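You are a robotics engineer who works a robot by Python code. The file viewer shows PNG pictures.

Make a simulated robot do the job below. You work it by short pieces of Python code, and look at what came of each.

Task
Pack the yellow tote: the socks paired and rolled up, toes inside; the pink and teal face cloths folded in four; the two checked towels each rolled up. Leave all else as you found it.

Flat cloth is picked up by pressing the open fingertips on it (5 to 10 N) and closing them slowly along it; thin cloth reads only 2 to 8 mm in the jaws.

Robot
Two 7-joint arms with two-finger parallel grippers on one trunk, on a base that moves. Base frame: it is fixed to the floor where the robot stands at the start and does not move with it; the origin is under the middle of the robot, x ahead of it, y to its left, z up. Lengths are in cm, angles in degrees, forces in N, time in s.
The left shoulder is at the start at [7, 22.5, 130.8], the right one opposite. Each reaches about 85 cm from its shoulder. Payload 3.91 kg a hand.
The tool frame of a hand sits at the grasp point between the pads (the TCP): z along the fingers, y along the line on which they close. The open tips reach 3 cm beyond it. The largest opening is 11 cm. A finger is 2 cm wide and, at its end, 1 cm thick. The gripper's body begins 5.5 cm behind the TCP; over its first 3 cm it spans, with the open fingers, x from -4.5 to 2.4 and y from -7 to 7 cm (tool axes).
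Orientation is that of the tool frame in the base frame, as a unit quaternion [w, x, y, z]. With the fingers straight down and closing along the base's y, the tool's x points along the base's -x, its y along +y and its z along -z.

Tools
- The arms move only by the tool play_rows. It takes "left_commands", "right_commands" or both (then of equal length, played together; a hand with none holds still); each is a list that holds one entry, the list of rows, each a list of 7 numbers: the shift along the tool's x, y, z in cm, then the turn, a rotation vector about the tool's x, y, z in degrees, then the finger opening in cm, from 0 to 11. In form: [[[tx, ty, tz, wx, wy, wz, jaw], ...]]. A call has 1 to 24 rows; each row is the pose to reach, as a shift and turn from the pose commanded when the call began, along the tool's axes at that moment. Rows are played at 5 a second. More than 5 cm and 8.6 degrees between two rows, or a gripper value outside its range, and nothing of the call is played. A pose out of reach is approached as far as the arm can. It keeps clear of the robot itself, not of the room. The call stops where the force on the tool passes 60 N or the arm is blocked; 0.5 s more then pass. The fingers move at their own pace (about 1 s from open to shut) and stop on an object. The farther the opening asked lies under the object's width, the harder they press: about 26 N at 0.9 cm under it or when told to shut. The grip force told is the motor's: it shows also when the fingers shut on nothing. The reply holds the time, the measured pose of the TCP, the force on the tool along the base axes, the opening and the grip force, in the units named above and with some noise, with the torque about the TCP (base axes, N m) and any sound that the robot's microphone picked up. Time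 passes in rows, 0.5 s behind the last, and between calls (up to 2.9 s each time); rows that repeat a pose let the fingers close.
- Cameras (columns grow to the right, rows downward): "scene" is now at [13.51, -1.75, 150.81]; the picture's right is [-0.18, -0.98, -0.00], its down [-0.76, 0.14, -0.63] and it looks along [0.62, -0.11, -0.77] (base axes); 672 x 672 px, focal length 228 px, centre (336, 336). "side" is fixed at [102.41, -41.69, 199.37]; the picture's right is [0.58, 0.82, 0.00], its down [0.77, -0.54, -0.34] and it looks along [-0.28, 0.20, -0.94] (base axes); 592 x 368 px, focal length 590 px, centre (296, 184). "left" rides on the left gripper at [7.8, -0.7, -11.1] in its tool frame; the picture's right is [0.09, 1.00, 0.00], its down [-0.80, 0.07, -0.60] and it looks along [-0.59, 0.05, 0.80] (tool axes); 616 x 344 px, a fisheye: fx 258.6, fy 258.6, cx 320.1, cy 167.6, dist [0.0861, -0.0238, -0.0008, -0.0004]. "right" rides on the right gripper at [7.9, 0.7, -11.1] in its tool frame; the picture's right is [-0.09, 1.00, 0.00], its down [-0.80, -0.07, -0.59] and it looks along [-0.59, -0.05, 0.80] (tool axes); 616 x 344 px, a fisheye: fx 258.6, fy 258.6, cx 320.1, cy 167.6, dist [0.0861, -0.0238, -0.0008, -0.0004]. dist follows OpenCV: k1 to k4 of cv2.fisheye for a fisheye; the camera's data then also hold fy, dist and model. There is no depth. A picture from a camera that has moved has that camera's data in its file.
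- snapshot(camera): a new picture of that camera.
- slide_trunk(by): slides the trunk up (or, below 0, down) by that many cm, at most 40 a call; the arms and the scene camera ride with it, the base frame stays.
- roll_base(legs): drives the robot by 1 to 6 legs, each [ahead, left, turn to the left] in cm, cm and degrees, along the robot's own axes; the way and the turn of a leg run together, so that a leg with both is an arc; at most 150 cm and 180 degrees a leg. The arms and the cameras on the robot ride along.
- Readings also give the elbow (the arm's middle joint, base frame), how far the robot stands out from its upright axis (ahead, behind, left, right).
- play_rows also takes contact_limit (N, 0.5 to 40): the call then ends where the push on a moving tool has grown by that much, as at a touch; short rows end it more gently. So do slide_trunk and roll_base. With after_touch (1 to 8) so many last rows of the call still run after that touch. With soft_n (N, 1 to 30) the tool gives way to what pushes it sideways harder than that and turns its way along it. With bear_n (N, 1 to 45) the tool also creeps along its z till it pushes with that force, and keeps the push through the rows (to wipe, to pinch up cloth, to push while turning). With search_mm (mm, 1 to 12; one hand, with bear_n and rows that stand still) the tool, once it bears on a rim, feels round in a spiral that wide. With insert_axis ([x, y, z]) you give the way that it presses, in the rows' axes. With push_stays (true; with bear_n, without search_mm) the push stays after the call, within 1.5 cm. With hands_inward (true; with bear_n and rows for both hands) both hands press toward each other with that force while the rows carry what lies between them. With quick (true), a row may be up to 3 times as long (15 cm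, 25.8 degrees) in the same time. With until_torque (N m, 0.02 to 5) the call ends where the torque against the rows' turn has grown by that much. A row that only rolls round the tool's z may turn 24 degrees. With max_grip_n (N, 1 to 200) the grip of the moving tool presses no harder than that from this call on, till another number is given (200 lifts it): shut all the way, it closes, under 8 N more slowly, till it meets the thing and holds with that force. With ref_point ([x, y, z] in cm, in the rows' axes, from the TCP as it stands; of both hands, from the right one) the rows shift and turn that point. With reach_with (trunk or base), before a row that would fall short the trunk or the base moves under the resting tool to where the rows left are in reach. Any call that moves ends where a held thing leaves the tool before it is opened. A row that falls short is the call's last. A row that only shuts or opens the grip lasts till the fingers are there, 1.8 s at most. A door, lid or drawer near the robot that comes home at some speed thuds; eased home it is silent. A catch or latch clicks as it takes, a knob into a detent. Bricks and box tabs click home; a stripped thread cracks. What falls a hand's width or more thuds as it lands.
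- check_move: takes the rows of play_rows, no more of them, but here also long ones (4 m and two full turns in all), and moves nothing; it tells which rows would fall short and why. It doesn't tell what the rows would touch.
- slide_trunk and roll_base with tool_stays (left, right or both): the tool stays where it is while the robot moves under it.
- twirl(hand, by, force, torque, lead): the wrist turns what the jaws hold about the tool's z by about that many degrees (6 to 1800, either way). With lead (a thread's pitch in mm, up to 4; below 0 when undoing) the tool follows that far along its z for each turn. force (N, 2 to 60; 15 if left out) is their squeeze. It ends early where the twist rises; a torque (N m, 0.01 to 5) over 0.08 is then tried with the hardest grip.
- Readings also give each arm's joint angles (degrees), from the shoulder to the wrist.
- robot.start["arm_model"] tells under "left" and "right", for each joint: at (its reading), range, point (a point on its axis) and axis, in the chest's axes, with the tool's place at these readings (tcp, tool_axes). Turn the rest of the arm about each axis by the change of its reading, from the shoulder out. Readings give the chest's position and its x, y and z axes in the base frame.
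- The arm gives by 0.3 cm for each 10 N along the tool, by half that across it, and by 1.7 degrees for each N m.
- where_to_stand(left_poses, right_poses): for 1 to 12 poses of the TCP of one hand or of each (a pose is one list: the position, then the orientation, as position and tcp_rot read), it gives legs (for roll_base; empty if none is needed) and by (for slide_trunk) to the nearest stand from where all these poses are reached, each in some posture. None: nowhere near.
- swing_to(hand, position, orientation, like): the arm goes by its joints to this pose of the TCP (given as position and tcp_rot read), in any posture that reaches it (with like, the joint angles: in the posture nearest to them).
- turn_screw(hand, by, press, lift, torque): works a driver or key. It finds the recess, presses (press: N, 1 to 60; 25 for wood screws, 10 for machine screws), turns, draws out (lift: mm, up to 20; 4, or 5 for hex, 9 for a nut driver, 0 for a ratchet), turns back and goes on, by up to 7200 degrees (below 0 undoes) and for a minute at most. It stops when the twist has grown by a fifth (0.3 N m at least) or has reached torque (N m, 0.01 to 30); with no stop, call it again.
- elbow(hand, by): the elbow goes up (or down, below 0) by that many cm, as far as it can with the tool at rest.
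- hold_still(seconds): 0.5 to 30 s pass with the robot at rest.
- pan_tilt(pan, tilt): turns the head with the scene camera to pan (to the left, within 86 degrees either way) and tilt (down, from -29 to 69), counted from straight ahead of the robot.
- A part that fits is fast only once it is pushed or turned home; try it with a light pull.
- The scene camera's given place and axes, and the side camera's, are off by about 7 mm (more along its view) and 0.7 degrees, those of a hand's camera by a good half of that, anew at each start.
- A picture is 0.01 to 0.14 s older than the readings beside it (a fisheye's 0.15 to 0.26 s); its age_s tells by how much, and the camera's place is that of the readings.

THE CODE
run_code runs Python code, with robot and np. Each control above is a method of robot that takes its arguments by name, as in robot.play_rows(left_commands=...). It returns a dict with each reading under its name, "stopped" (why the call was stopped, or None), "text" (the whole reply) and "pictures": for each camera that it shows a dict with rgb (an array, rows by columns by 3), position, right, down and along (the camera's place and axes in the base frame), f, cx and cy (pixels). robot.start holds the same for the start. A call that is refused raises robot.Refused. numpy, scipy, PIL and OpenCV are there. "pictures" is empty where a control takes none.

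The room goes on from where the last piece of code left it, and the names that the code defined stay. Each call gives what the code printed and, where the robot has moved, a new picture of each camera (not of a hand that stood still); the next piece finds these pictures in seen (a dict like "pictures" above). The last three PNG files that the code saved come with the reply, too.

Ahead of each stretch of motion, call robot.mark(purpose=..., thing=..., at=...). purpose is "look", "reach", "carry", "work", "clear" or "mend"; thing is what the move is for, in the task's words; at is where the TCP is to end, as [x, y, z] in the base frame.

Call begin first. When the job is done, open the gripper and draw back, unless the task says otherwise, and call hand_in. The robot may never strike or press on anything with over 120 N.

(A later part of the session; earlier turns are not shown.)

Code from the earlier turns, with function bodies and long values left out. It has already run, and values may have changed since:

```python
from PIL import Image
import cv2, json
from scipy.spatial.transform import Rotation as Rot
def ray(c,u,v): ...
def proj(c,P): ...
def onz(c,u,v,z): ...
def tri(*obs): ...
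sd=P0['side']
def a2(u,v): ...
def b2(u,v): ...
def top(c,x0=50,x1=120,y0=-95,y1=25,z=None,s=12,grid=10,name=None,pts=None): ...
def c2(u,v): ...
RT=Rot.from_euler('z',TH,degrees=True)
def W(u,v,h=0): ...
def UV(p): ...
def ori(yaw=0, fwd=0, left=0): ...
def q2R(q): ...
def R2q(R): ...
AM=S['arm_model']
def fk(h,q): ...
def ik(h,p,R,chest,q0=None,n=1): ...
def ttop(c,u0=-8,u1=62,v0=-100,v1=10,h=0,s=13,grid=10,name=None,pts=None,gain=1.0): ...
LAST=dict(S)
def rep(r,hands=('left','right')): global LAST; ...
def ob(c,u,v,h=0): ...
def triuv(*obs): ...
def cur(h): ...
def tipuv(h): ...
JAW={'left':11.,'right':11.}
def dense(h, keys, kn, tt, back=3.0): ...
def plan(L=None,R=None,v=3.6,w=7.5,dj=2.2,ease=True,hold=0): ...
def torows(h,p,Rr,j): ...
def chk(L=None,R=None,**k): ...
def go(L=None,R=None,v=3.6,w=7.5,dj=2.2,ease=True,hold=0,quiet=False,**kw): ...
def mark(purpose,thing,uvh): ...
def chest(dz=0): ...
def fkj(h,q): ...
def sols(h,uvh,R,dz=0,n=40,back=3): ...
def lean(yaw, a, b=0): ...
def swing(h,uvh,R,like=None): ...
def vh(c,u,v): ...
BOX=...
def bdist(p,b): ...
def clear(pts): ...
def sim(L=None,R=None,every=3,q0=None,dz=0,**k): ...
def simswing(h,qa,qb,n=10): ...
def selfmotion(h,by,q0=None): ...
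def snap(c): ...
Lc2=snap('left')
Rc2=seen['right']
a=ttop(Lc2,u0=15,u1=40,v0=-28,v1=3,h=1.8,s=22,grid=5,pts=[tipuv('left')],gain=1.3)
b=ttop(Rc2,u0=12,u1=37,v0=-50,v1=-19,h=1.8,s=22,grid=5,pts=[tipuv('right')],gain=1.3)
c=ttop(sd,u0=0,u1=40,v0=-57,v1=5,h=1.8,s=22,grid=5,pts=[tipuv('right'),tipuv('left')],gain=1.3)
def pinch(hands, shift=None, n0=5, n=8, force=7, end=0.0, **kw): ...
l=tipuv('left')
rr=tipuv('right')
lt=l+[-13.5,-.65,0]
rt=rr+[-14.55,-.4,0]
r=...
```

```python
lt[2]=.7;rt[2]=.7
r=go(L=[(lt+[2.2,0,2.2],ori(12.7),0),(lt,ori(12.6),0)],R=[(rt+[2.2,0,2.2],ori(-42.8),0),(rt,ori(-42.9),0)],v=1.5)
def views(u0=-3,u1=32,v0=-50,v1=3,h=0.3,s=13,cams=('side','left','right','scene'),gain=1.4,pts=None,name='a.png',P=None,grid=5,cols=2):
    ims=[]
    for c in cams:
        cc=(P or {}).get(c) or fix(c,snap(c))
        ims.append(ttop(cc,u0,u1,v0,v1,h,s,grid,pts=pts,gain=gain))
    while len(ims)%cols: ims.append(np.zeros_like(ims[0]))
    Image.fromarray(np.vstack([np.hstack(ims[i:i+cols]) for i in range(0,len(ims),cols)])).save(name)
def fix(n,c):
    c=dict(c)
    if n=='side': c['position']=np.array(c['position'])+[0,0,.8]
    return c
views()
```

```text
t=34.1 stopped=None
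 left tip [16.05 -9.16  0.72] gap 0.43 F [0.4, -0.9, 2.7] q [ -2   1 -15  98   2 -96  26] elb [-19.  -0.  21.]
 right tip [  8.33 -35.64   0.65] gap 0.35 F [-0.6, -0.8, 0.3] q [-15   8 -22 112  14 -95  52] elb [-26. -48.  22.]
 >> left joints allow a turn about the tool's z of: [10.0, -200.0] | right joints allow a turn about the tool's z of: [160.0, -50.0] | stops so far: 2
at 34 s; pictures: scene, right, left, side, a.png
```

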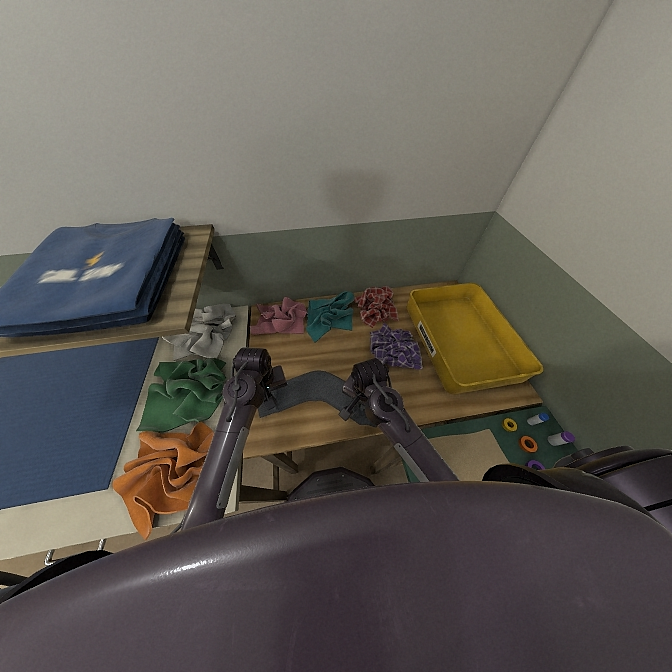

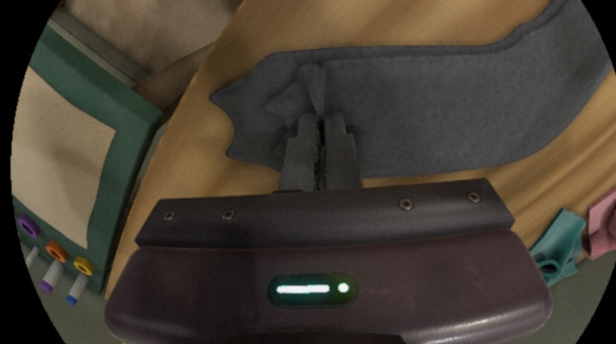

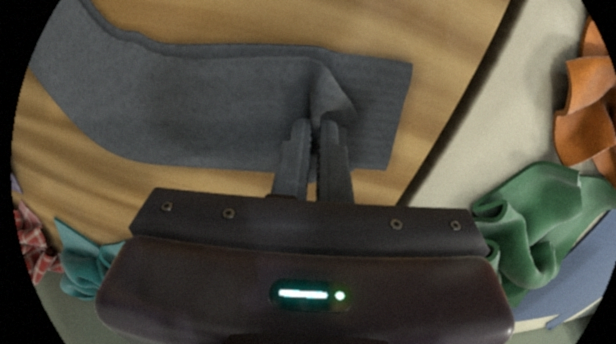

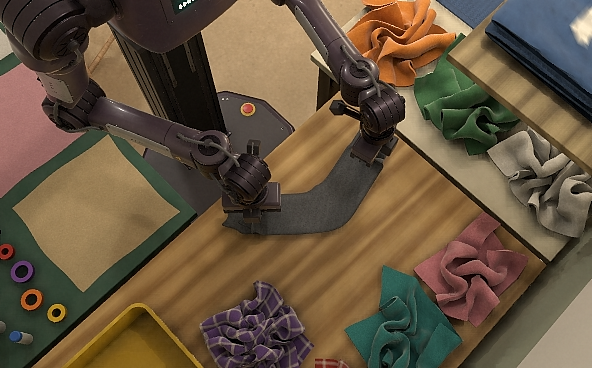

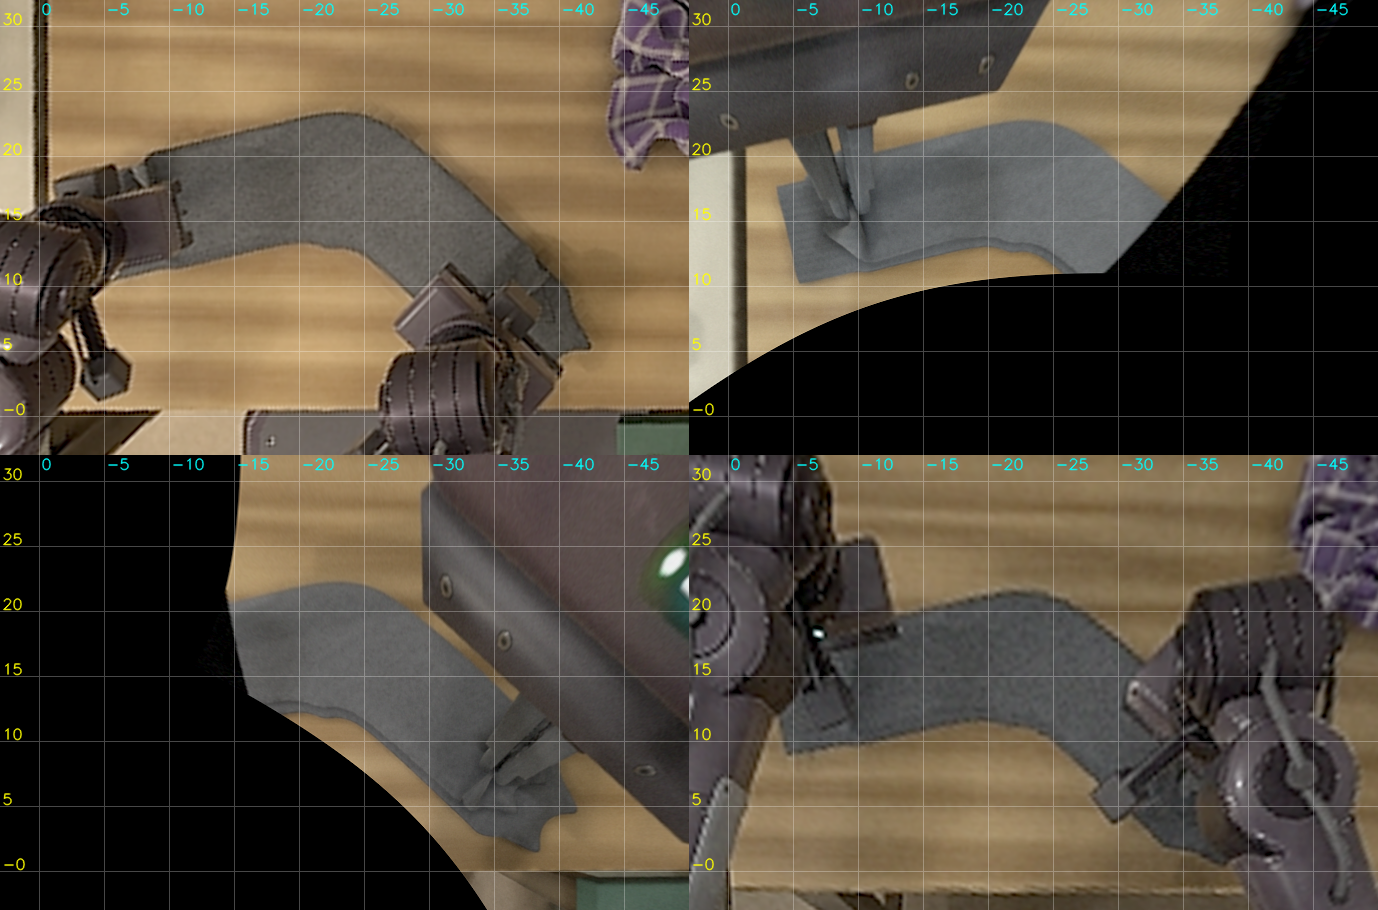

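```python
def tooly(h): return RT.inv().apply(cur(h)[1].apply([0,1,0]))
l=tipuv('left');rr=tipuv('right');yl=tooly('left');yr=tooly('right')
mark('clear','the paired socks',tuple(rr+[0,0,4]))
r=go(L=[(l+1.7*yl,None,3.8),(l+1.7*yl+[0,0,4],None,3.8)],R=[(rr-1.7*yr,None,3.8),(rr-1.7*yr+[0,0,4],None,3.8)],v=1.6,dj=.8)
def big(cams,name='b.png',k=2.2,gain=1.4,crop=(0,0,616,230)):
    ims=[]
    for c in cams:
        im=snap(c)['rgb'][crop[1]:crop[3],crop[0]:crop[2]]
        im=(255*(im/255.)**(1/gain)).astype(np.uint8)
        ims.append(cv2.resize(im,None,fx=k,fy=k,interpolation=cv2.INTER_CUBIC))
    Image.fromarray(np.vstack(ims)).save(name)
big(['left','right'])
```

```text
t=36.5 stopped=None
 left tip [15.68 -7.49  4.73] gap 3.83 F [0.4, -1.2, -0.3] q [  -2    1  -13  105    1 -103   24] elb [-19.   0.  21.]
 right tip [  7.12 -36.9    4.67] gap 3.83 F [-1.8, 0.2, -2.8] q [ -17    9  -21  120   14 -101   52] elb [-27. -49.  22.]
 >> left joints allow a turn about the tool's z of: [0.0, -190.0] | right joints allow a turn about the tool's z of: [150.0, -30.0] | stops so far: 2
at 36 s; pictures: scene, right, left, side, b.png
```

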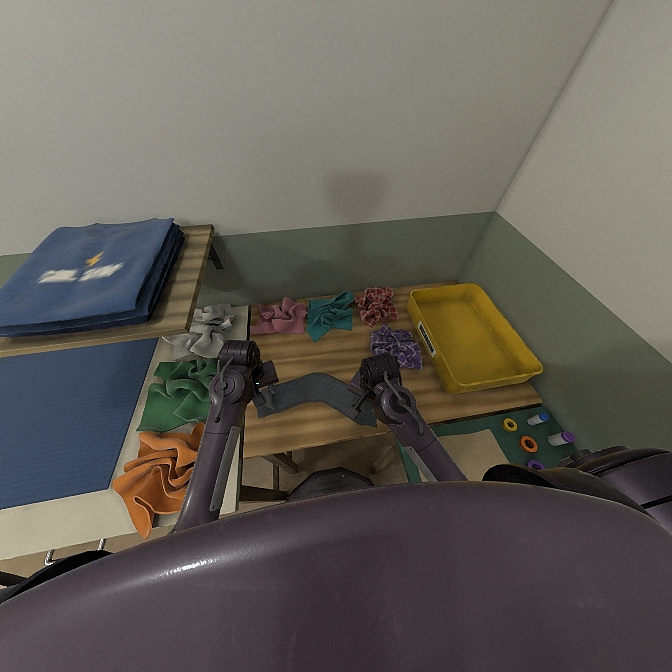

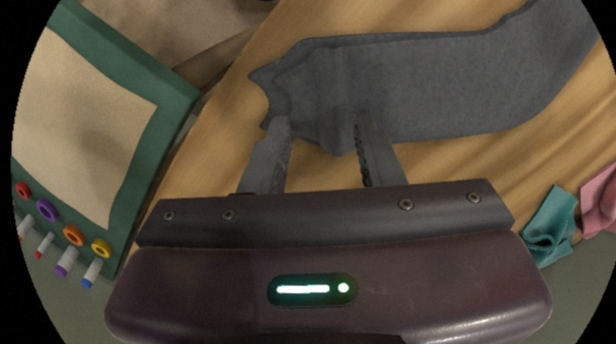

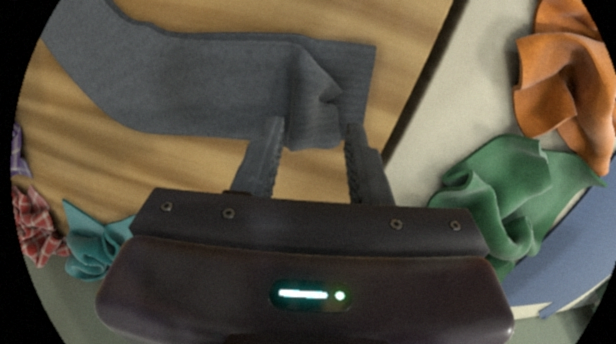

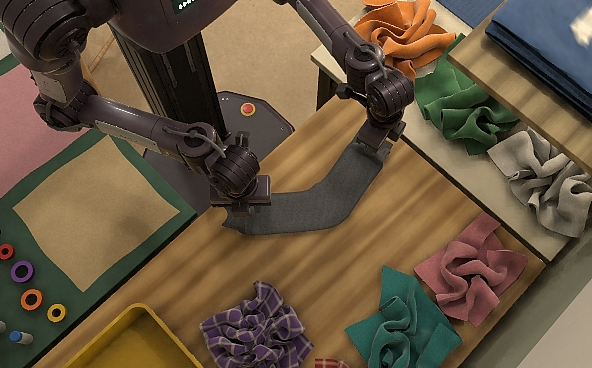

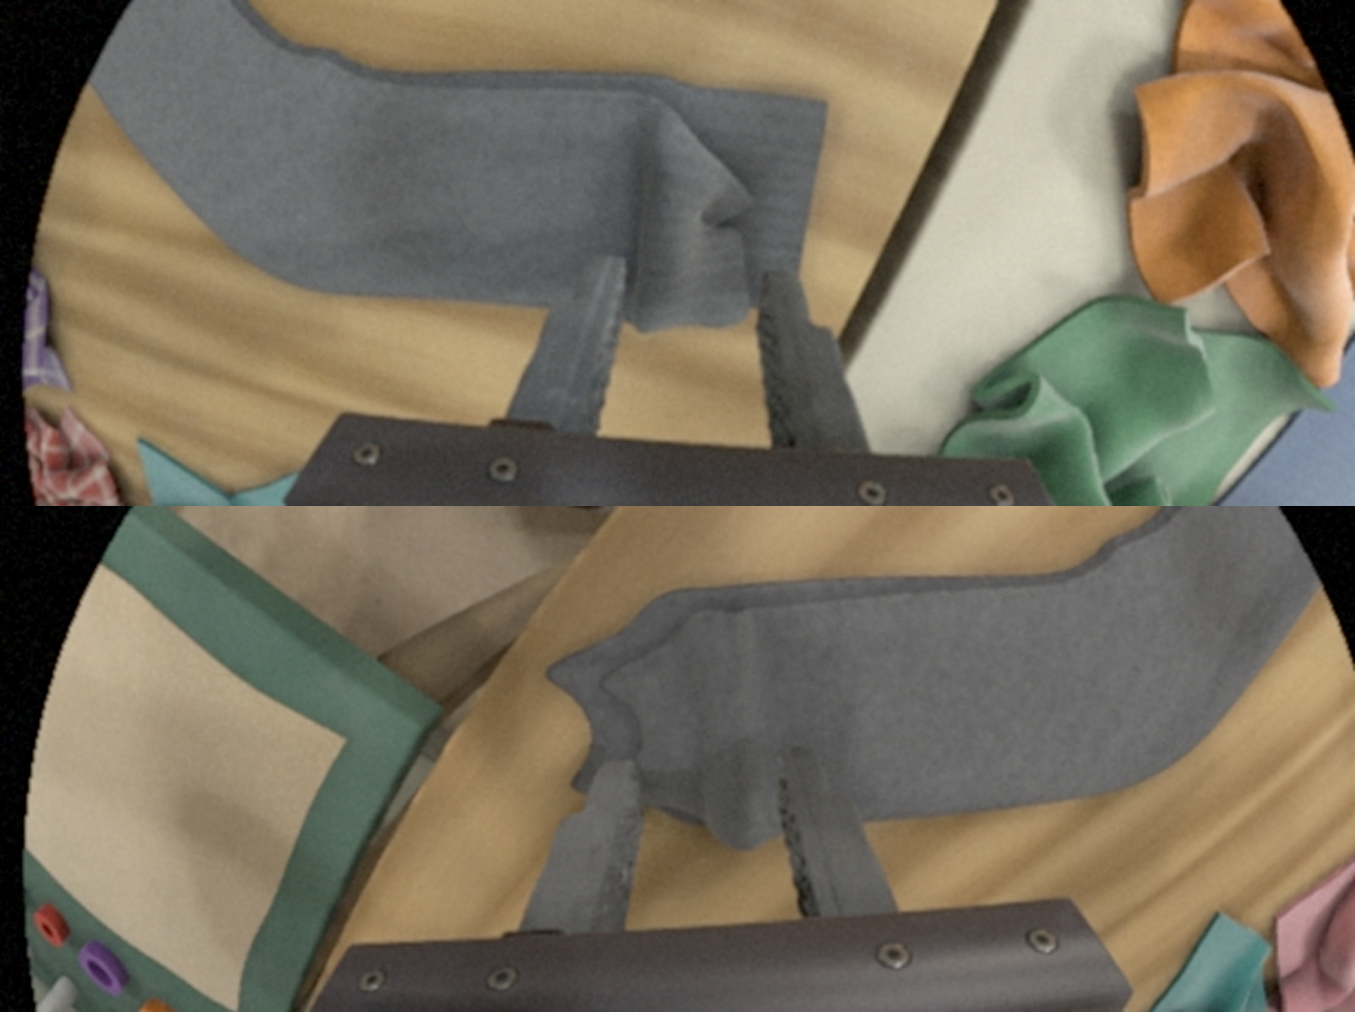

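```python
def track(h,q,uvh,R,dz=0,back=3,avoid=True):
    cp,cR=chest(dz);p=W(*uvh)-R.apply([0,0,back]);pl=cR.T@(p-cp);Rl=cR.T@R.as_matrix()
    rg=np.array(AM[h]['range']);mid=rg.mean(1);half=(rg[:,1]-rg[:,0])/2
    q=np.array(q,float)
    for it in range(40):
        a,b,pts,J=fkj(h,q);e=np.r_[pl-a,20*Rot.from_matrix(Rl@b.T).as_rotvec()]
        if np.linalg.norm(e)<.02 and it>3: break
        Ji=J.T@np.linalg.inv(J@J.T+1e-3*np.eye(6));d=Ji@e
        if avoid and it<3:
            x=(q-mid)/half;d+=(np.eye(7)-Ji@J)@(-3*x**9)
        d*=min(1,8/np.abs(d).max());q=np.clip(q+d,rg[:,0],rg[:,1])
    return q,np.linalg.norm(e),UV((cR@pts.T).T+cp)
def leanrange(h,uv,yaw,b=0,dz=0,qs=None):
    q=np.array(qs if qs is not None else [10,0,-14,90,5,-95,40],float)
    for i in range(3): q,e,P=track(h,q,(*uv,1.5),lean(yaw,0,b),dz)
    if e>.3: return None
    res=[]
    for sg in (1,-1):
        qq=q.copy();last=0;wc=(99,);el=None
        for a in range(4,64,4):
            qq,e,P=track(h,qq,(*uv,1.5),lean(yaw,sg*a,b),dz)
            if e>.3: break
            last=sg*a;wc=min(wc,clear(P));el=P[3].round().astype(int).tolist()
        res.append((last,wc[:2],el))
    return res
for dz in (0,10):
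  for uv,yaw in [((8,-37),-41),((15,-38),-20),((15,-38),0),((15,-38),15),((22,-36),0),((12,-48),0),((12,-48),15),((15,-38),45)]:
    for b in (0,20):
        print(dz,uv,yaw,b,leanrange('right',uv,yaw,b,dz))
```

```text
0 (8, -37) -41 0 [(16, (12.4, 'table'), [-32, -36, 25]), (-20, (12.0, 'table'), [-18, -50, 21])]
0 (8, -37) -41 20 [(60, (-2.2, 'Rshelf'), [-31, -66, 32]), (-24, (8.4, 'Rshelf'), [-13, -55, 24])]
0 (15, -38) -20 0 [(16, (12.4, 'table'), [-22, -36, 22]), (-32, (10.5, 'table'), [-10, -49, 23])]
0 (15, -38) -20 20 [(60, (4.2, 'table'), [-27, -43, 22]), (-40, (8.4, 'table'), [-7, -53, 25])]
0 (15, -38) 0 0 [(20, (12.0, 'table'), [-19, -34, 23]), (-40, (9.1, 'table'), [-8, -51, 24])]
0 (15, -38) 0 20 [(28, (9.7, 'tote'), [-20, -34, 23]), (-56, (5.2, 'table'), [-3, -52, 27])]
0 (15, -38) 15 0 [(24, (11.6, 'table'), [-16, -34, 23]), (-52, (6.6, 'table'), [-6, -52, 25])]
0 (15, -38) 15 20 [(12, (11.7, 'table'), [-25, -35, 23]), (-60, (4.3, 'table'), [0, -54, 30])]
0 (22, -36) 0 0 [(24, (11.6, 'table'), [-12, -35, 24]), (-60, (4.8, 'table'), [0, -40, 28])]
0 (22, -36) 0 20 [(40, (6.6, 'tote'), [-11, -35, 24]), (-60, (4.3, 'table'), [-1, -47, 28])]
0 (12, -48) 0 0 [(24, (7.2, 'tote'), [-16, -34, 23]), (-48, (7.5, 'table'), [-12, -57, 25])]
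0 (12, -48) 0 20 [(16, (9.0, 'tote'), [-19, -35, 23]), (-60, (2.1, 'Rshelf'), [-4, -60, 30])]
0 (12, -48) 15 0 [(32, (5.3, 'tote'), [-12, -36, 23]), (-56, (5.7, 'table'), [-9, -59, 27])]
0 (12, -48) 15 20 [(4, (10.9, 'tote'), [-25, -34, 23]), (-60, (0.7, 'Rshelf'), [1, -58, 35])]
0 (15, -38) 45 0 [(28, (11.1, 'table'), [-12, -36, 23]), (-60, (4.8, 'table'), [-2, -56, 30])]
0 (15, -38) 45 20 [(4, (12.0, 'table'), [-22, -34, 23]), (-60, (4.3, 'table'), [-18, -54, 23])]
10 (8, -37) -41 0 [(60, (4.7, 'table'), [-27, -42, 32]), (-56, (5.7, 'table'), [-4, -38, 36])]
10 (8, -37) -41 20 [(60, (3.2, 'Rshelf'), [-31, -60, 37]), (-60, (4.3, 'table'), [-6, -37, 36])]
10 (15, -38) -20 0 [(60, (2.8, 'tote'), [-9, -42, 33]), (-52, (6.7, 'table'), [-3, -37, 37])]
10 (15, -38) -20 20 [(60, (4.2, 'table'), [-25, -51, 32]), (-60, (4.3, 'table'), [-5, -37, 36])]
10 (15, -38) 0 0 [(60, (2.2, 'tote'), [-6, -41, 35]), (-60, (4.8, 'table'), [-4, -38, 36])]
10 (15, -38) 0 20 [(60, (0.1, 'tote'), [-16, -51, 32]), (-60, (4.3, 'table'), [-5, -43, 35])]
10 (15, -38) 15 0 [(60, (2.8, 'tote'), [-4, -45, 35]), (-60, (4.8, 'table'), [-5, -44, 35])]
10 (15, -38) 15 20 [(60, (-1.3, 'tote'), [-6, -54, 36]), (-60, (4.3, 'table'), [-6, -44, 34])]
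10 (22, -36) 0 0 [(60, (4.0, 'tote'), [-2, -48, 37]), (-48, (7.6, 'table'), [-1, -33, 41])]
10 (22, -36) 0 20 [(60, (0.7, 'tote'), [-8, -50, 34]), (-60, (4.3, 'table'), [-4, -35, 37])]
10 (12, -48) 0 0 [(60, (-3.1, 'tote'), [-6, -46, 34]), (-60, (4.8, 'table'), [-7, -50, 34])]
10 (12, -48) 0 20 [(56, (-1.9, 'tote'), [-16, -56, 33]), (-60, (4.3, 'table'), [-6, -49, 35])]
10 (12, -48) 15 0 [(60, (-2.8, 'tote'), [-5, -51, 36]), (-60, (4.8, 'table'), [-6, -54, 36])]
10 (12, -48) 15 20 [(32, (4.0, 'tote'), [-18, -49, 31]), (-60, (4.2, 'table'), [-19, -46, 31])]
10 (15, -38) 45 0 [(52, (6.7, 'table'), [1, -48, 40]), (-60, (4.8, 'table'), [-2, -50, 37])]
10 (15, -38) 45 20 [(60, (2.9, 'tote'), [-1, -50, 38]), (-60, (4.3, 'table'), [-21, -49, 31])]
at 36 s; pictures: none, as the robot has not moved
```

```python
mark('reach','the toes of the socks',tuple(tipuv('right')))
r=rep(robot.slide_trunk(by=10,tool_stays='right'))
print(LAST['chest position'])
views(u0=-3,u1=22,v0=-48,v1=-22,s=26,cams=('side','right'),h=.3,pts=[tipuv('right')],grid=2)
```

```text
t=38.4 stopped=None
 left tip [15.67 -7.49 14.72] gap 3.83 F [1.4, -1.7, -1.3] q [  -2    0  -12  105   -2 -103   26] elb [-19.  -0.  31.]
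 right tip [  7.14 -36.87   4.57] gap 3.83 F [-0.9, -1.0, -1.3] q [-18   5 -17 104   6 -85  54] elb [-27. -47.  32.]
 >> stops so far: 2
[30.76, -19.97, 140.86]
at 38 s; pictures: scene, left, side, a.png
```

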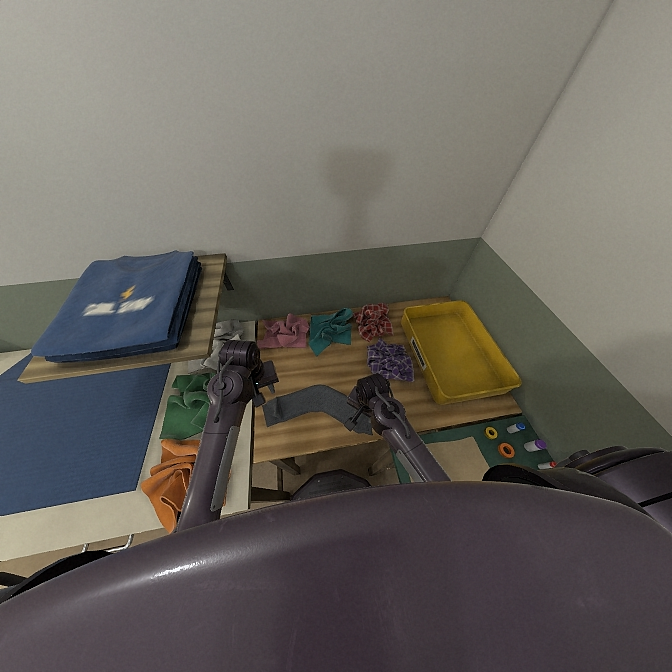

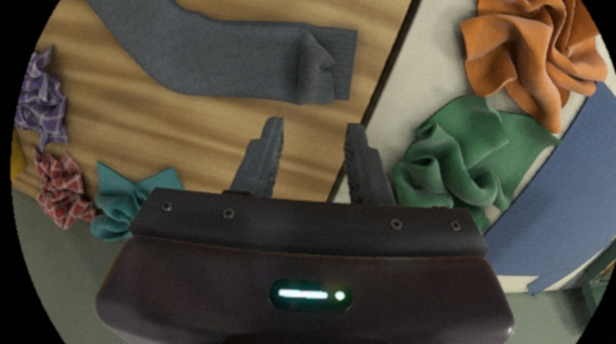

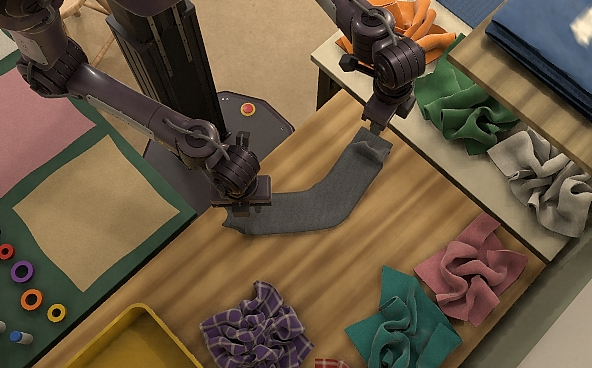

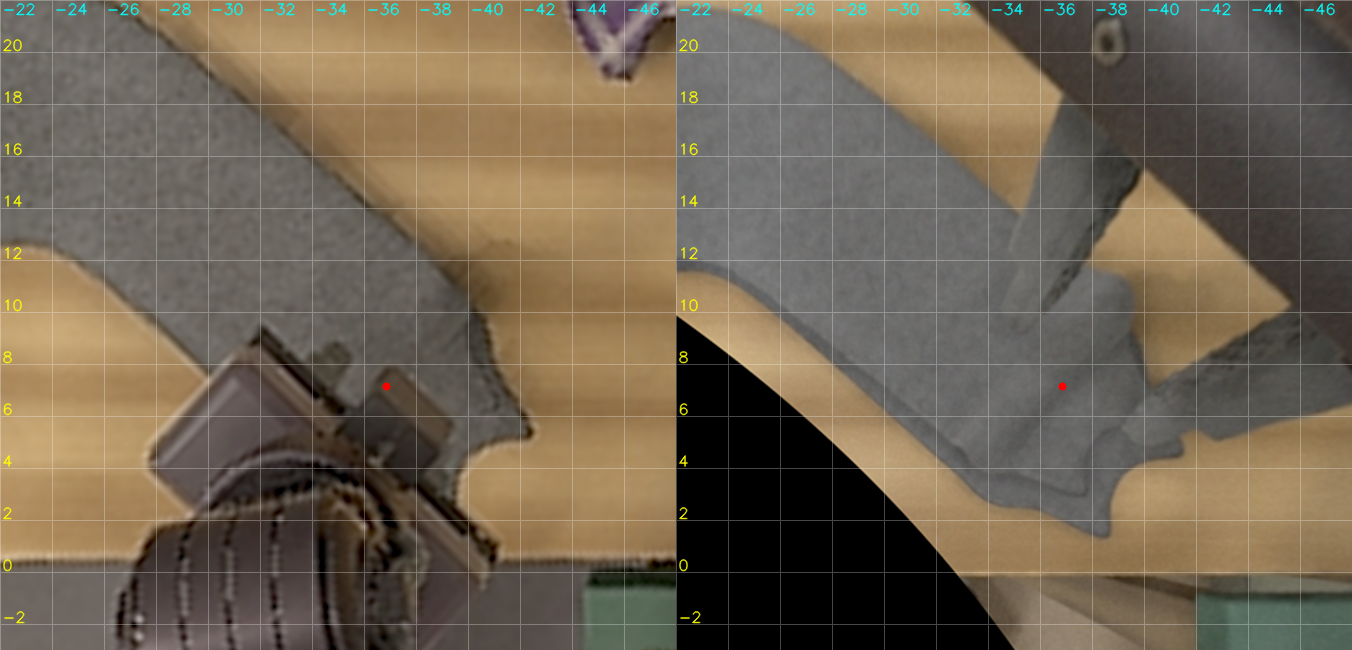

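```python
YW=-41.7
def dirv(yaw): return np.array([-np.sin(np.radians(yaw)),np.cos(np.radians(yaw)),0])
S0=np.array([3.8,-39.3,0]);d1=dirv(YW)
def sp(s,h,t=0): return S0+s*d1+t*np.array([d1[1],-d1[0],0])+[0,0,h]
fold=[(sp(7,3),lean(YW,-15),0),(sp(9.7,3.2),lean(YW,-40),0),(sp(9.7,2),lean(YW,-50),0)]
sim(R=[(sp(2.9,.8),lean(YW,3),4.6)]+fold,every=2);_=chk(R=[(sp(2.9,.8),lean(YW,3),4.6)]+fold)
mark('reach','the toes of the socks',tuple(sp(2.9,.3)))
r=go(R=[(sp(2.9,.8),lean(YW,3),4.6)],v=2)
r=pinch(['right'],{'right':1},n0=4,n=7)
big(['right'])
```

```text
r 0 err 0.0 [-19   4 -15 101   5 -81  53] elb [-28. -46.  32.] (14.4, 'table', 4)
r 2 err 0.0 [-12   7 -23  95  10 -86  57] elb [-24. -48.  31.] (13.3, 'table', 4)
r 4 err 0.0 [   3    6  -35   82   12 -100   64] elb [-16. -47.  31.] (13.7, 'table', 4)
r 6 err 0.0 [  16   -1  -41   62   11 -108   67] elb [-10. -43.  33.] (12.0, 'table', 4)
r 8 err 0.0 [  28  -12  -42   33    9 -108   70] elb [ -5. -37.  36.] (8.8, 'table', 4)
r 9 err 0.0 [  35  -18  -39   15    7 -103   72] elb [ -2. -34.  39.] (7.6, 'table', 4)
right worst (7.6, 'table', 4)
10 rows: right hand would fall short: row 9, 10 (row 9: the arm would meet the robot's body; short by 0.6 cm and 4.0 degrees; no clear posture reaches the last pose from here; it does with the base 10.0 cm ahead and 0.0 to the left and the trunk moved by -15.0; it does with the tool turned by [13.0, -8.0, 0.0] degrees about the base axes; with reach_with the robot looks for a place from which the rows are in reach)
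t=39.6 stopped=None
 right tip [  5.76 -37.17   0.88] gap 4.64 F [0.0, -0.7, -0.5] q [-22   2 -13 100   9 -76  47] elb [-29. -45.  32.]
 >> right joints allow a turn about the tool's z of: [60.0, -360.0] | stops so far: 2
t=47.1 stopped=None
 right tip [  7.21 -35.57   0.33] gap 0.61 F [-2.3, -1.0, 6.6] q [-19   1 -15  96  10 -75  48] elb [-27. -45.  32.]
 >> right joints allow a turn about the tool's z of: [50.0, -360.0] | stops so far: 2
at 47 s; pictures: scene, right, side, b.png
```

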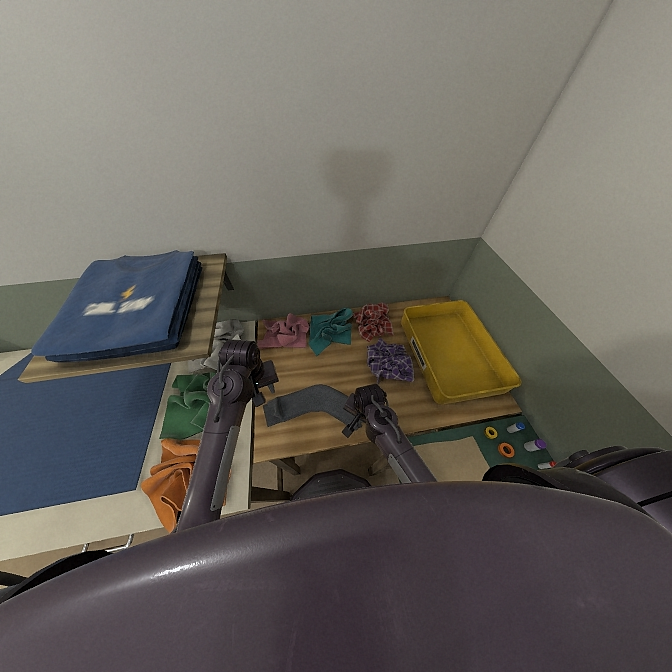

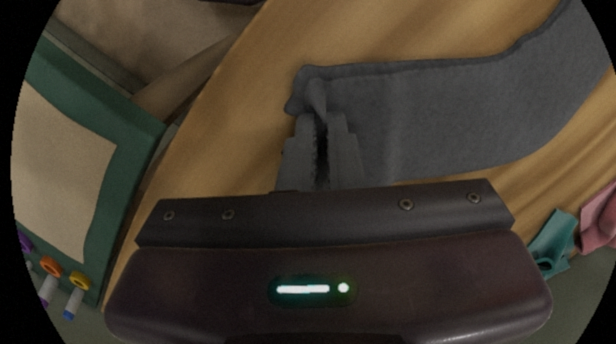

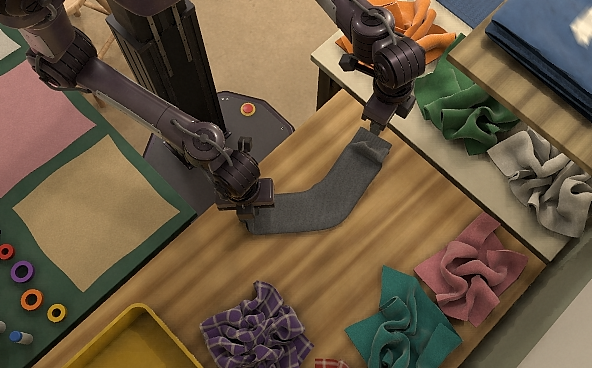

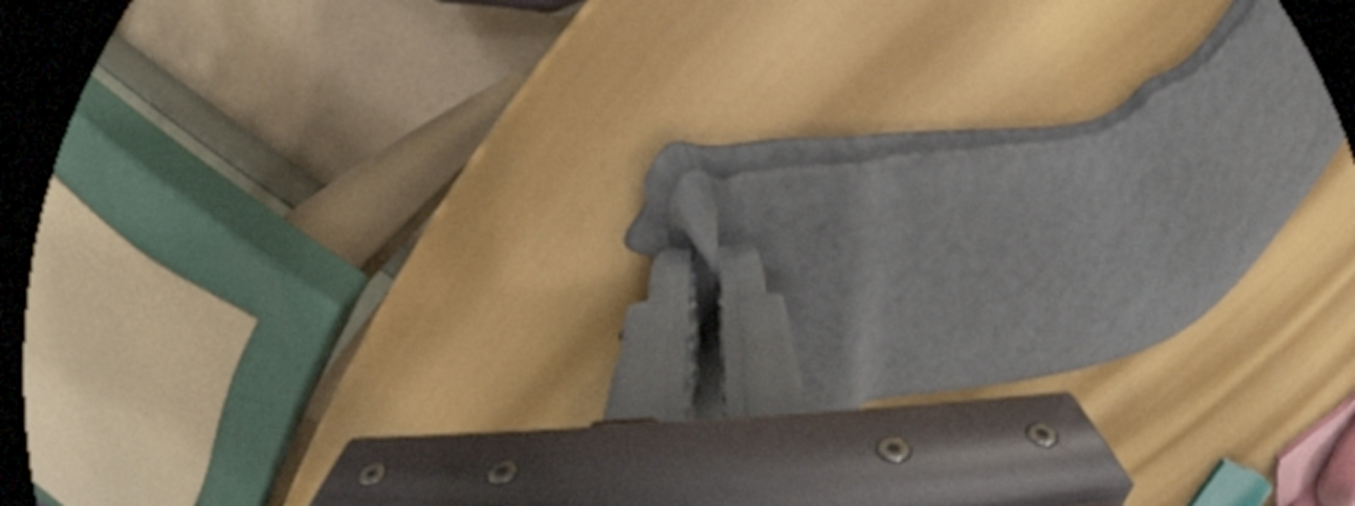

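```python
import io,contextlib
def ok(L=None,R=None,**k):
    D=plan(L,R,**k);n=len(next(iter(D.values()))[2])
    idx=np.unique(np.linspace(0,n-1,min(n,24)).round().astype(int))
    r=robot.check_move(**{h+'_commands':[torows(h,d[0][idx],d[1][idx],d[2][idx])] for h,d in D.items()})
    return r['text'][:230]
for a,b in [(-44,0),(-50,8),(-52,14),(-55,20)]:
    print(a,b,ok(R=[(sp(7,3),lean(YW,-15,b/3),0),(sp(9.7,3.2),lean(YW,a+10,b*.8),0),(sp(9.7,2),lean(YW,a,b),0)]))
```

```text
-44 0 right hand would fall short: row 8 (row 8: the arm would meet the robot's body; short by 0.7 cm and 3.0 degrees; the last pose is in reach with the trunk moved by -20.0 cm; with reach_with the robot looks for a place from which th
-50 8 right hand would fall short: row 8, 9 (row 8: the arm would meet the robot's body; short by 0.6 cm and 4.0 degrees; no clear posture reaches the last pose from here; it does with the base 7.1 cm ahead and 7.1 to the left; it does 
-52 14 right hand would fall short: row 8, 9 (row 8: the arm would meet the robot's body; short by 0.7 cm and 5.0 degrees; no clear posture reaches the last pose from here; it does with the base 0.0 cm ahead and 20.0 to the left; it does
-55 20 right hand would fall short: row 9, 10 (row 9: the arm would meet the robot's body; short by 1.0 cm and 7.0 degrees; no clear posture reaches the last pose from here; it does with the base 0.0 cm ahead and 20.0 to the left; it doe
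at 47 s; pictures: scene, side
```

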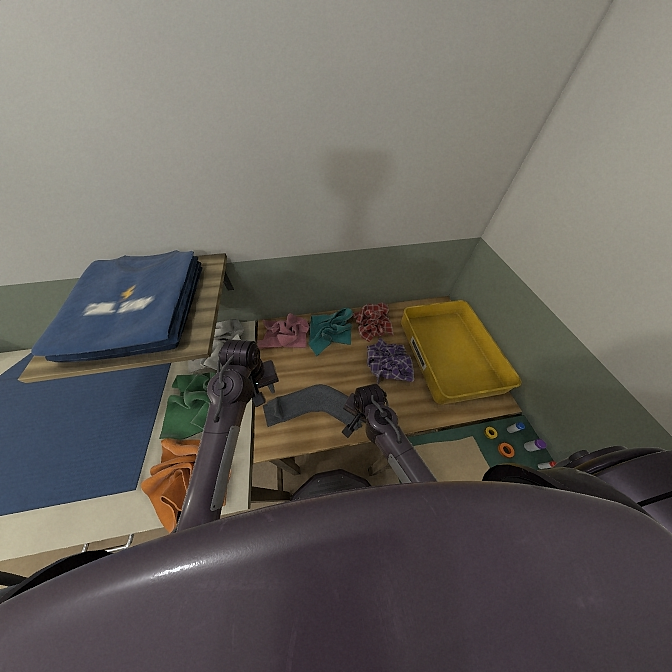

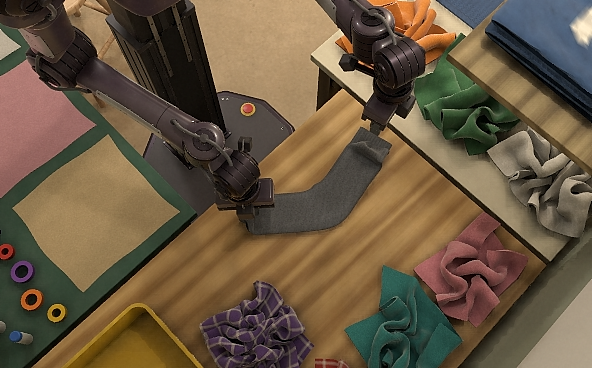

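```python
Lp=((5,4,14),ori(10),3.8)
for a,b in [(-44,0),(-50,0),(-50,8),(-55,15)]:
    print(a,b,ok(L=[Lp,Lp,Lp],R=[(sp(7,3),lean(YW,-15,b/3),0),(sp(9.7,3.2),lean(YW,a+10,b*.8),0),(sp(9.7,2),lean(YW,a,b),0)]))
_=sim(L=[Lp])
```

```text
-44 0 left hand would fall short: row 4, 5, 6, 7, 8, 9, 10 (row 4: the arm would meet the robot's body; short by 3.4 cm and 1.0 degrees; another posture of the arm reaches the last pose; with reach_with the robot looks for a place from 
-50 0 left hand would fall short: row 4, 5, 6, 7, 8, 9, 10, 11 (row 4: the arm would meet the robot's body; short by 3.2 cm and 1.0 degrees; another posture of the arm reaches the last pose; with reach_with the robot looks for a place f
-50 8 left hand would fall short: row 4, 5, 6, 7, 8, 9, 10, 11 (row 4: the arm would meet the robot's body; short by 3.3 cm and 1.0 degrees; another posture of the arm reaches the last pose; with reach_with the robot looks for a place f
-55 15 left hand would fall short: row 4, 5, 6, 7, 8, 9, 10, 11, 12 (row 4: the arm would meet the robot's body; short by 3.1 cm and 0.0 degrees; another posture of the arm reaches the last pose; with reach_with the robot looks for a pla
l 0 err 0.0 [  -4    1  -10  107   -2 -103   25] elb [-20.   0.  31.] (4.4, 'Lshelf', 4)
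l 3 err 0.0 [ -18   -1    2  119   -4 -100   13] elb [-28.  -0.  32.] (6.2, 'Lshelf', 3)
l 5 err 0.0 [-24  -5   9 123  -5 -99   4] elb [-30.  -2.  33.] (8.4, 'Lstack', 3)
left worst (4.1, 'Lshelf', 3)
at 47 s; pictures: scene, side
```

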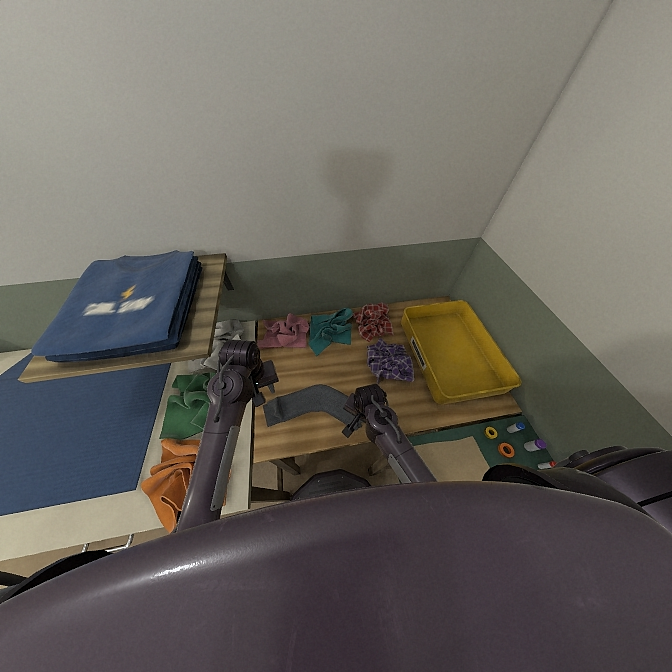

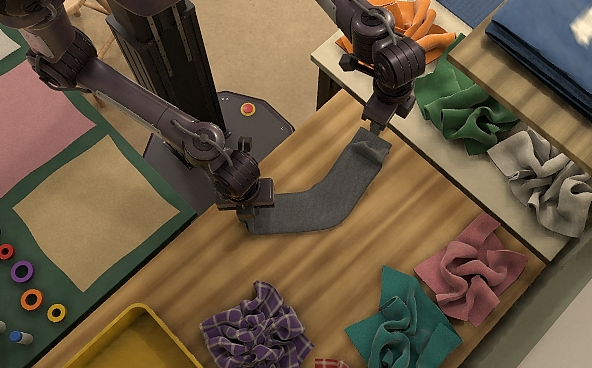

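```python
def ok(L=None,R=None,**k):
    D=plan(L,R,**k);n=len(next(iter(D.values()))[2])
    idx=np.unique(np.linspace(0,n-1,min(n,24)).round().astype(int))
    r=robot.check_move(**{h+'_commands':[torows(h,d[0][idx],d[1][idx],d[2][idx])] for h,d in D.items()})
    import re
    return str(n)+' rows: '+re.sub(r'; with reach_with[^)]*','',r['text'])[:600]
for Lp in [((9,-4,14),ori(5,0,-25),3.8),((7,-6,14),ori(0,0,-35),3.8)]:
  _=sim(L=[Lp],every=9)
  for a,b in [(-44,0),(-52,10)]:
    print(a,b,ok(L=[Lp,Lp,Lp],R=[(sp(7,3),lean(YW,-15,b/3),0),(sp(9.7,3.2),lean(YW,a+10,b*.8),0),(sp(9.7,2),lean(YW,a,b),0)]))
```

```text
l 0 err 0.0 [  -5   -3   -7  107   -3 -102   21] elb [-21.  -2.  31.] (4.0, 'Lshelf', 3)
l 4 err 0.5 [ -10  -23   18  113   16 -106  -32] elb [-23. -11.  33.] (4.2, 'Lstack', 3)
left worst (2.8, 'Lshelf', 3)
-44 0 9 rows: left hand would fall short: row 1, 2, 3, 4, 5, 6, 7, 8, 9 (row 1: the arm would meet the robot's body; short by 0.6 cm and 2.0 degrees; another posture of the arm reaches the last pose)
right hand would fall short: row 9 (row 9: the arm would meet the robot's body; short by 0.7 cm and 3.0 degrees; the last pose is in reach with the trunk moved by -20.0 cm)
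-52 10 10 rows: left hand would fall short: row 1, 2, 3, 4, 5, 6, 7, 8, 9, 10 (row 1: the arm would meet the robot's body; short by 0.6 cm and 2.0 degrees; another posture of the arm reaches the last pose)
right hand would fall short: row 9, 10 (row 9: the arm would meet the robot's body; short by 0.7 cm and 5.0 degrees; no clear posture reaches the last pose from here; it does with the base 7.1 cm ahead and 7.1 to the left and the trunk moved by -15.0; it does with the tool turned by [14.0, -6.0, 2.0] degrees about the base axes)
l 0 err 0.0 [  -5   -3   -8  107   -2 -102   22] elb [-20.  -1.  31.] (4.3, 'Lshelf', 3)
l 6 err 0.1 [ -10  -23   18  111   40 -112  -60] elb [-23. -11.  33.] (6.2, 'Lstack', 3)
left worst (3.2, 'Lshelf', 3)
-44 0 11 rows: left hand would fall short: row 1, 2, 3, 4, 5, 6, 7, 8, 9, 10, 11 (row 1: the arm would meet the robot's body; short by 0.6 cm and 2.0 degrees; another posture of the arm reaches the last pose)
right hand would fall short: row 11 (row 11: the arm would meet the robot's body; short by 0.7 cm and 3.0 degrees; the last pose is in reach with the trunk moved by -20.0 cm)
-52 10 12 rows: left hand would fall short: row 1, 2, 3, 4, 5, 6, 7, 8, 9, 10, 11, 12 (row 1: the arm would meet the robot's body; short by 0.6 cm and 2.0 degrees; another posture of the arm reaches the last pose)
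right hand would fall short: row 11, 12 (row 11: the arm would meet the robot's body; short by 0.8 cm and 5.0 degrees; no clear posture reaches the last pose from here; it does with the base 7.1 cm ahead and 7.1 to the left and the trunk moved by -15.0; it does with the tool turned by [14.0, -6.0, 2.0] degrees about the base axes)
at 47 s; pictures: scene, side
```

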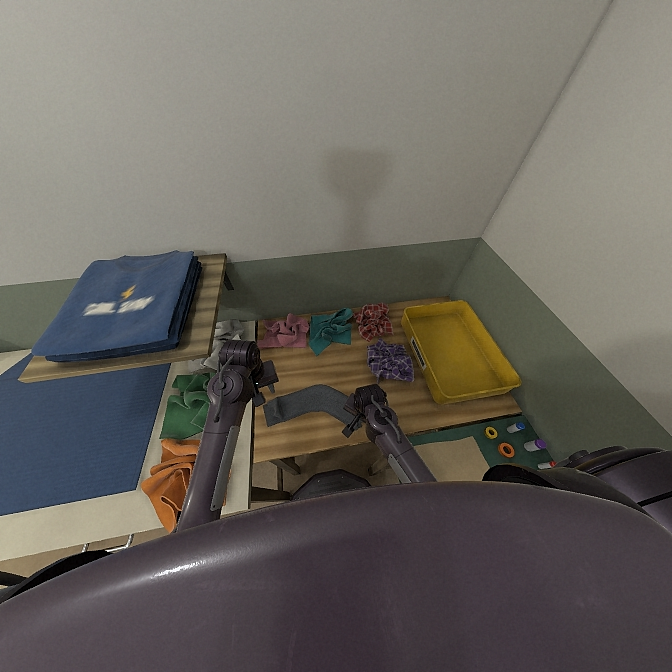

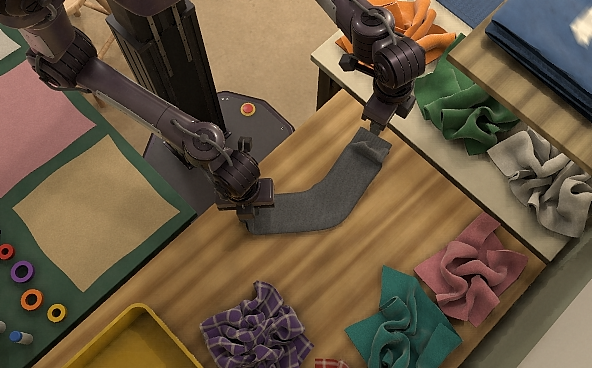

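```python
mark('work','the socks, rolled from the toes',tuple(sp(9.7,1.7)))
r=go(R=[(sp(7,3),lean(YW,-12),0),(sp(9.7,3.0),lean(YW,-32),0),(sp(9.9,1.7),lean(YW,-40),0)],v=1.6,w=6)
big(['right','left'])
```

```text
t=49.4 stopped=None
 right tip [ 10.3  -31.91   1.55] gap 0.55 F [-3.0, 0.7, 1.1] q [  22   -7  -44   46   15 -107   65] elb [ -7. -40.  34.]
 >> right joints allow a turn about the tool's z of: [10.0, -50.0] | stops so far: 2
at 50 s; pictures: scene, right, side, b.png
```

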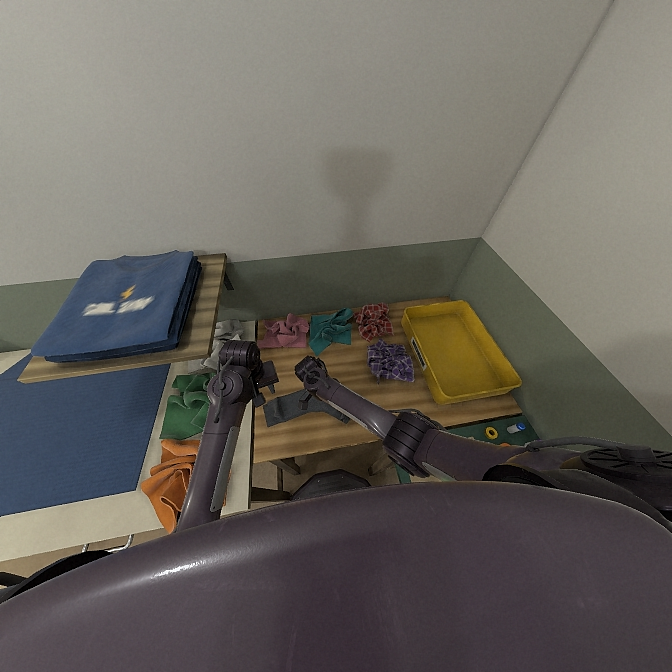

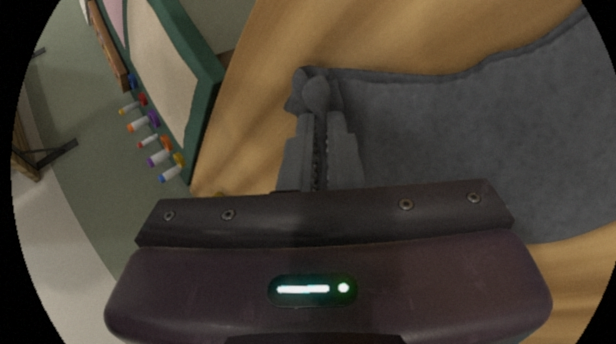

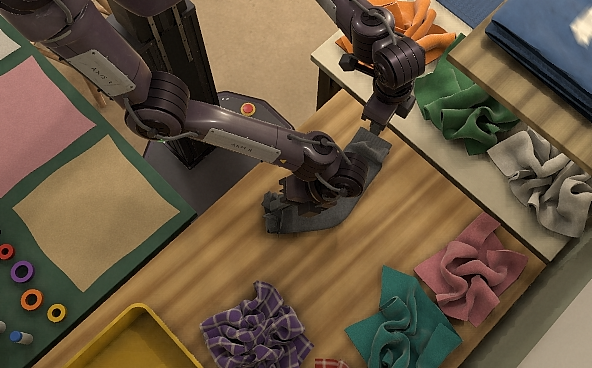

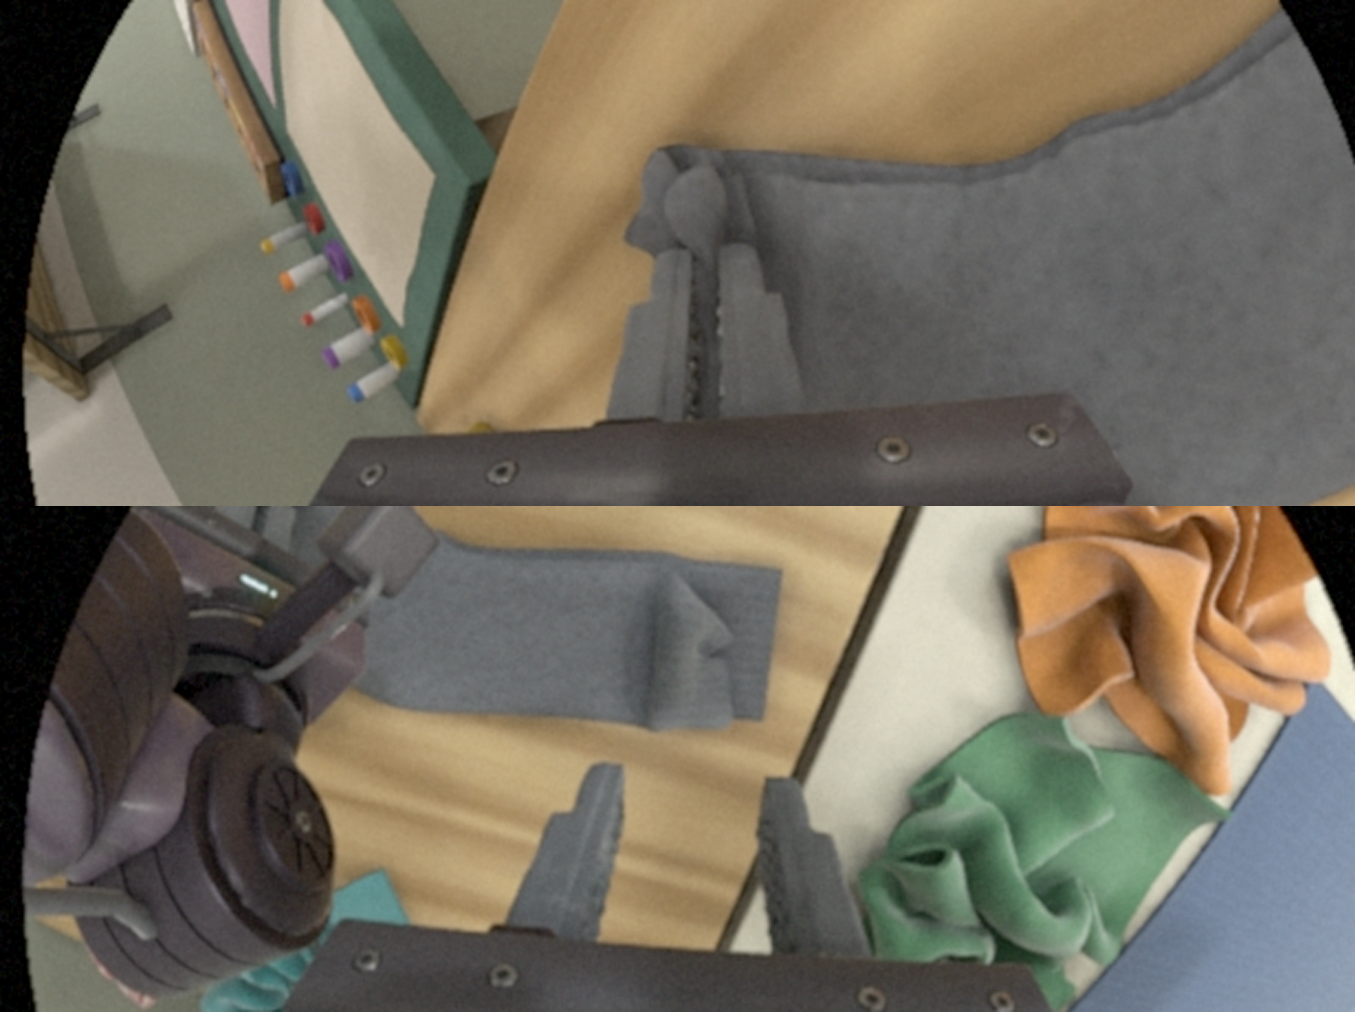

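```python
def zoom(c,uvh,half=60,out=700,gain=1.6,n=1):
    cs=[fix(c,snap(c)) for i in range(n)];cc=cs[0]
    rgb=np.mean([x['rgb'].astype(np.float32) for x in cs],0)
    p=proj(cc,W(*uvh));k=out/(2*half)
    M=np.array([[k,0,out/2-k*p[0]],[0,k,out/2-k*p[1]]])
    im=cv2.warpAffine(rgb,M,(out,out),flags=cv2.INTER_CUBIC)
    return (255*(np.clip(im,0,255)/255.)**(1/gain)).astype(np.uint8)
def stretch(im,lo=2,hi=98):
    a,b=np.percentile(im,[lo,hi]);return np.clip((im.astype(float)-a)/(b-a)*255,0,255).astype(np.uint8)
Image.fromarray(np.hstack([stretch(zoom('side',sp(9,1),35,n=4)),stretch(zoom('right',sp(9,1,-2),60,n=4))])).save('a.png')
```

```text
at 50 s; pictures: a.png
```

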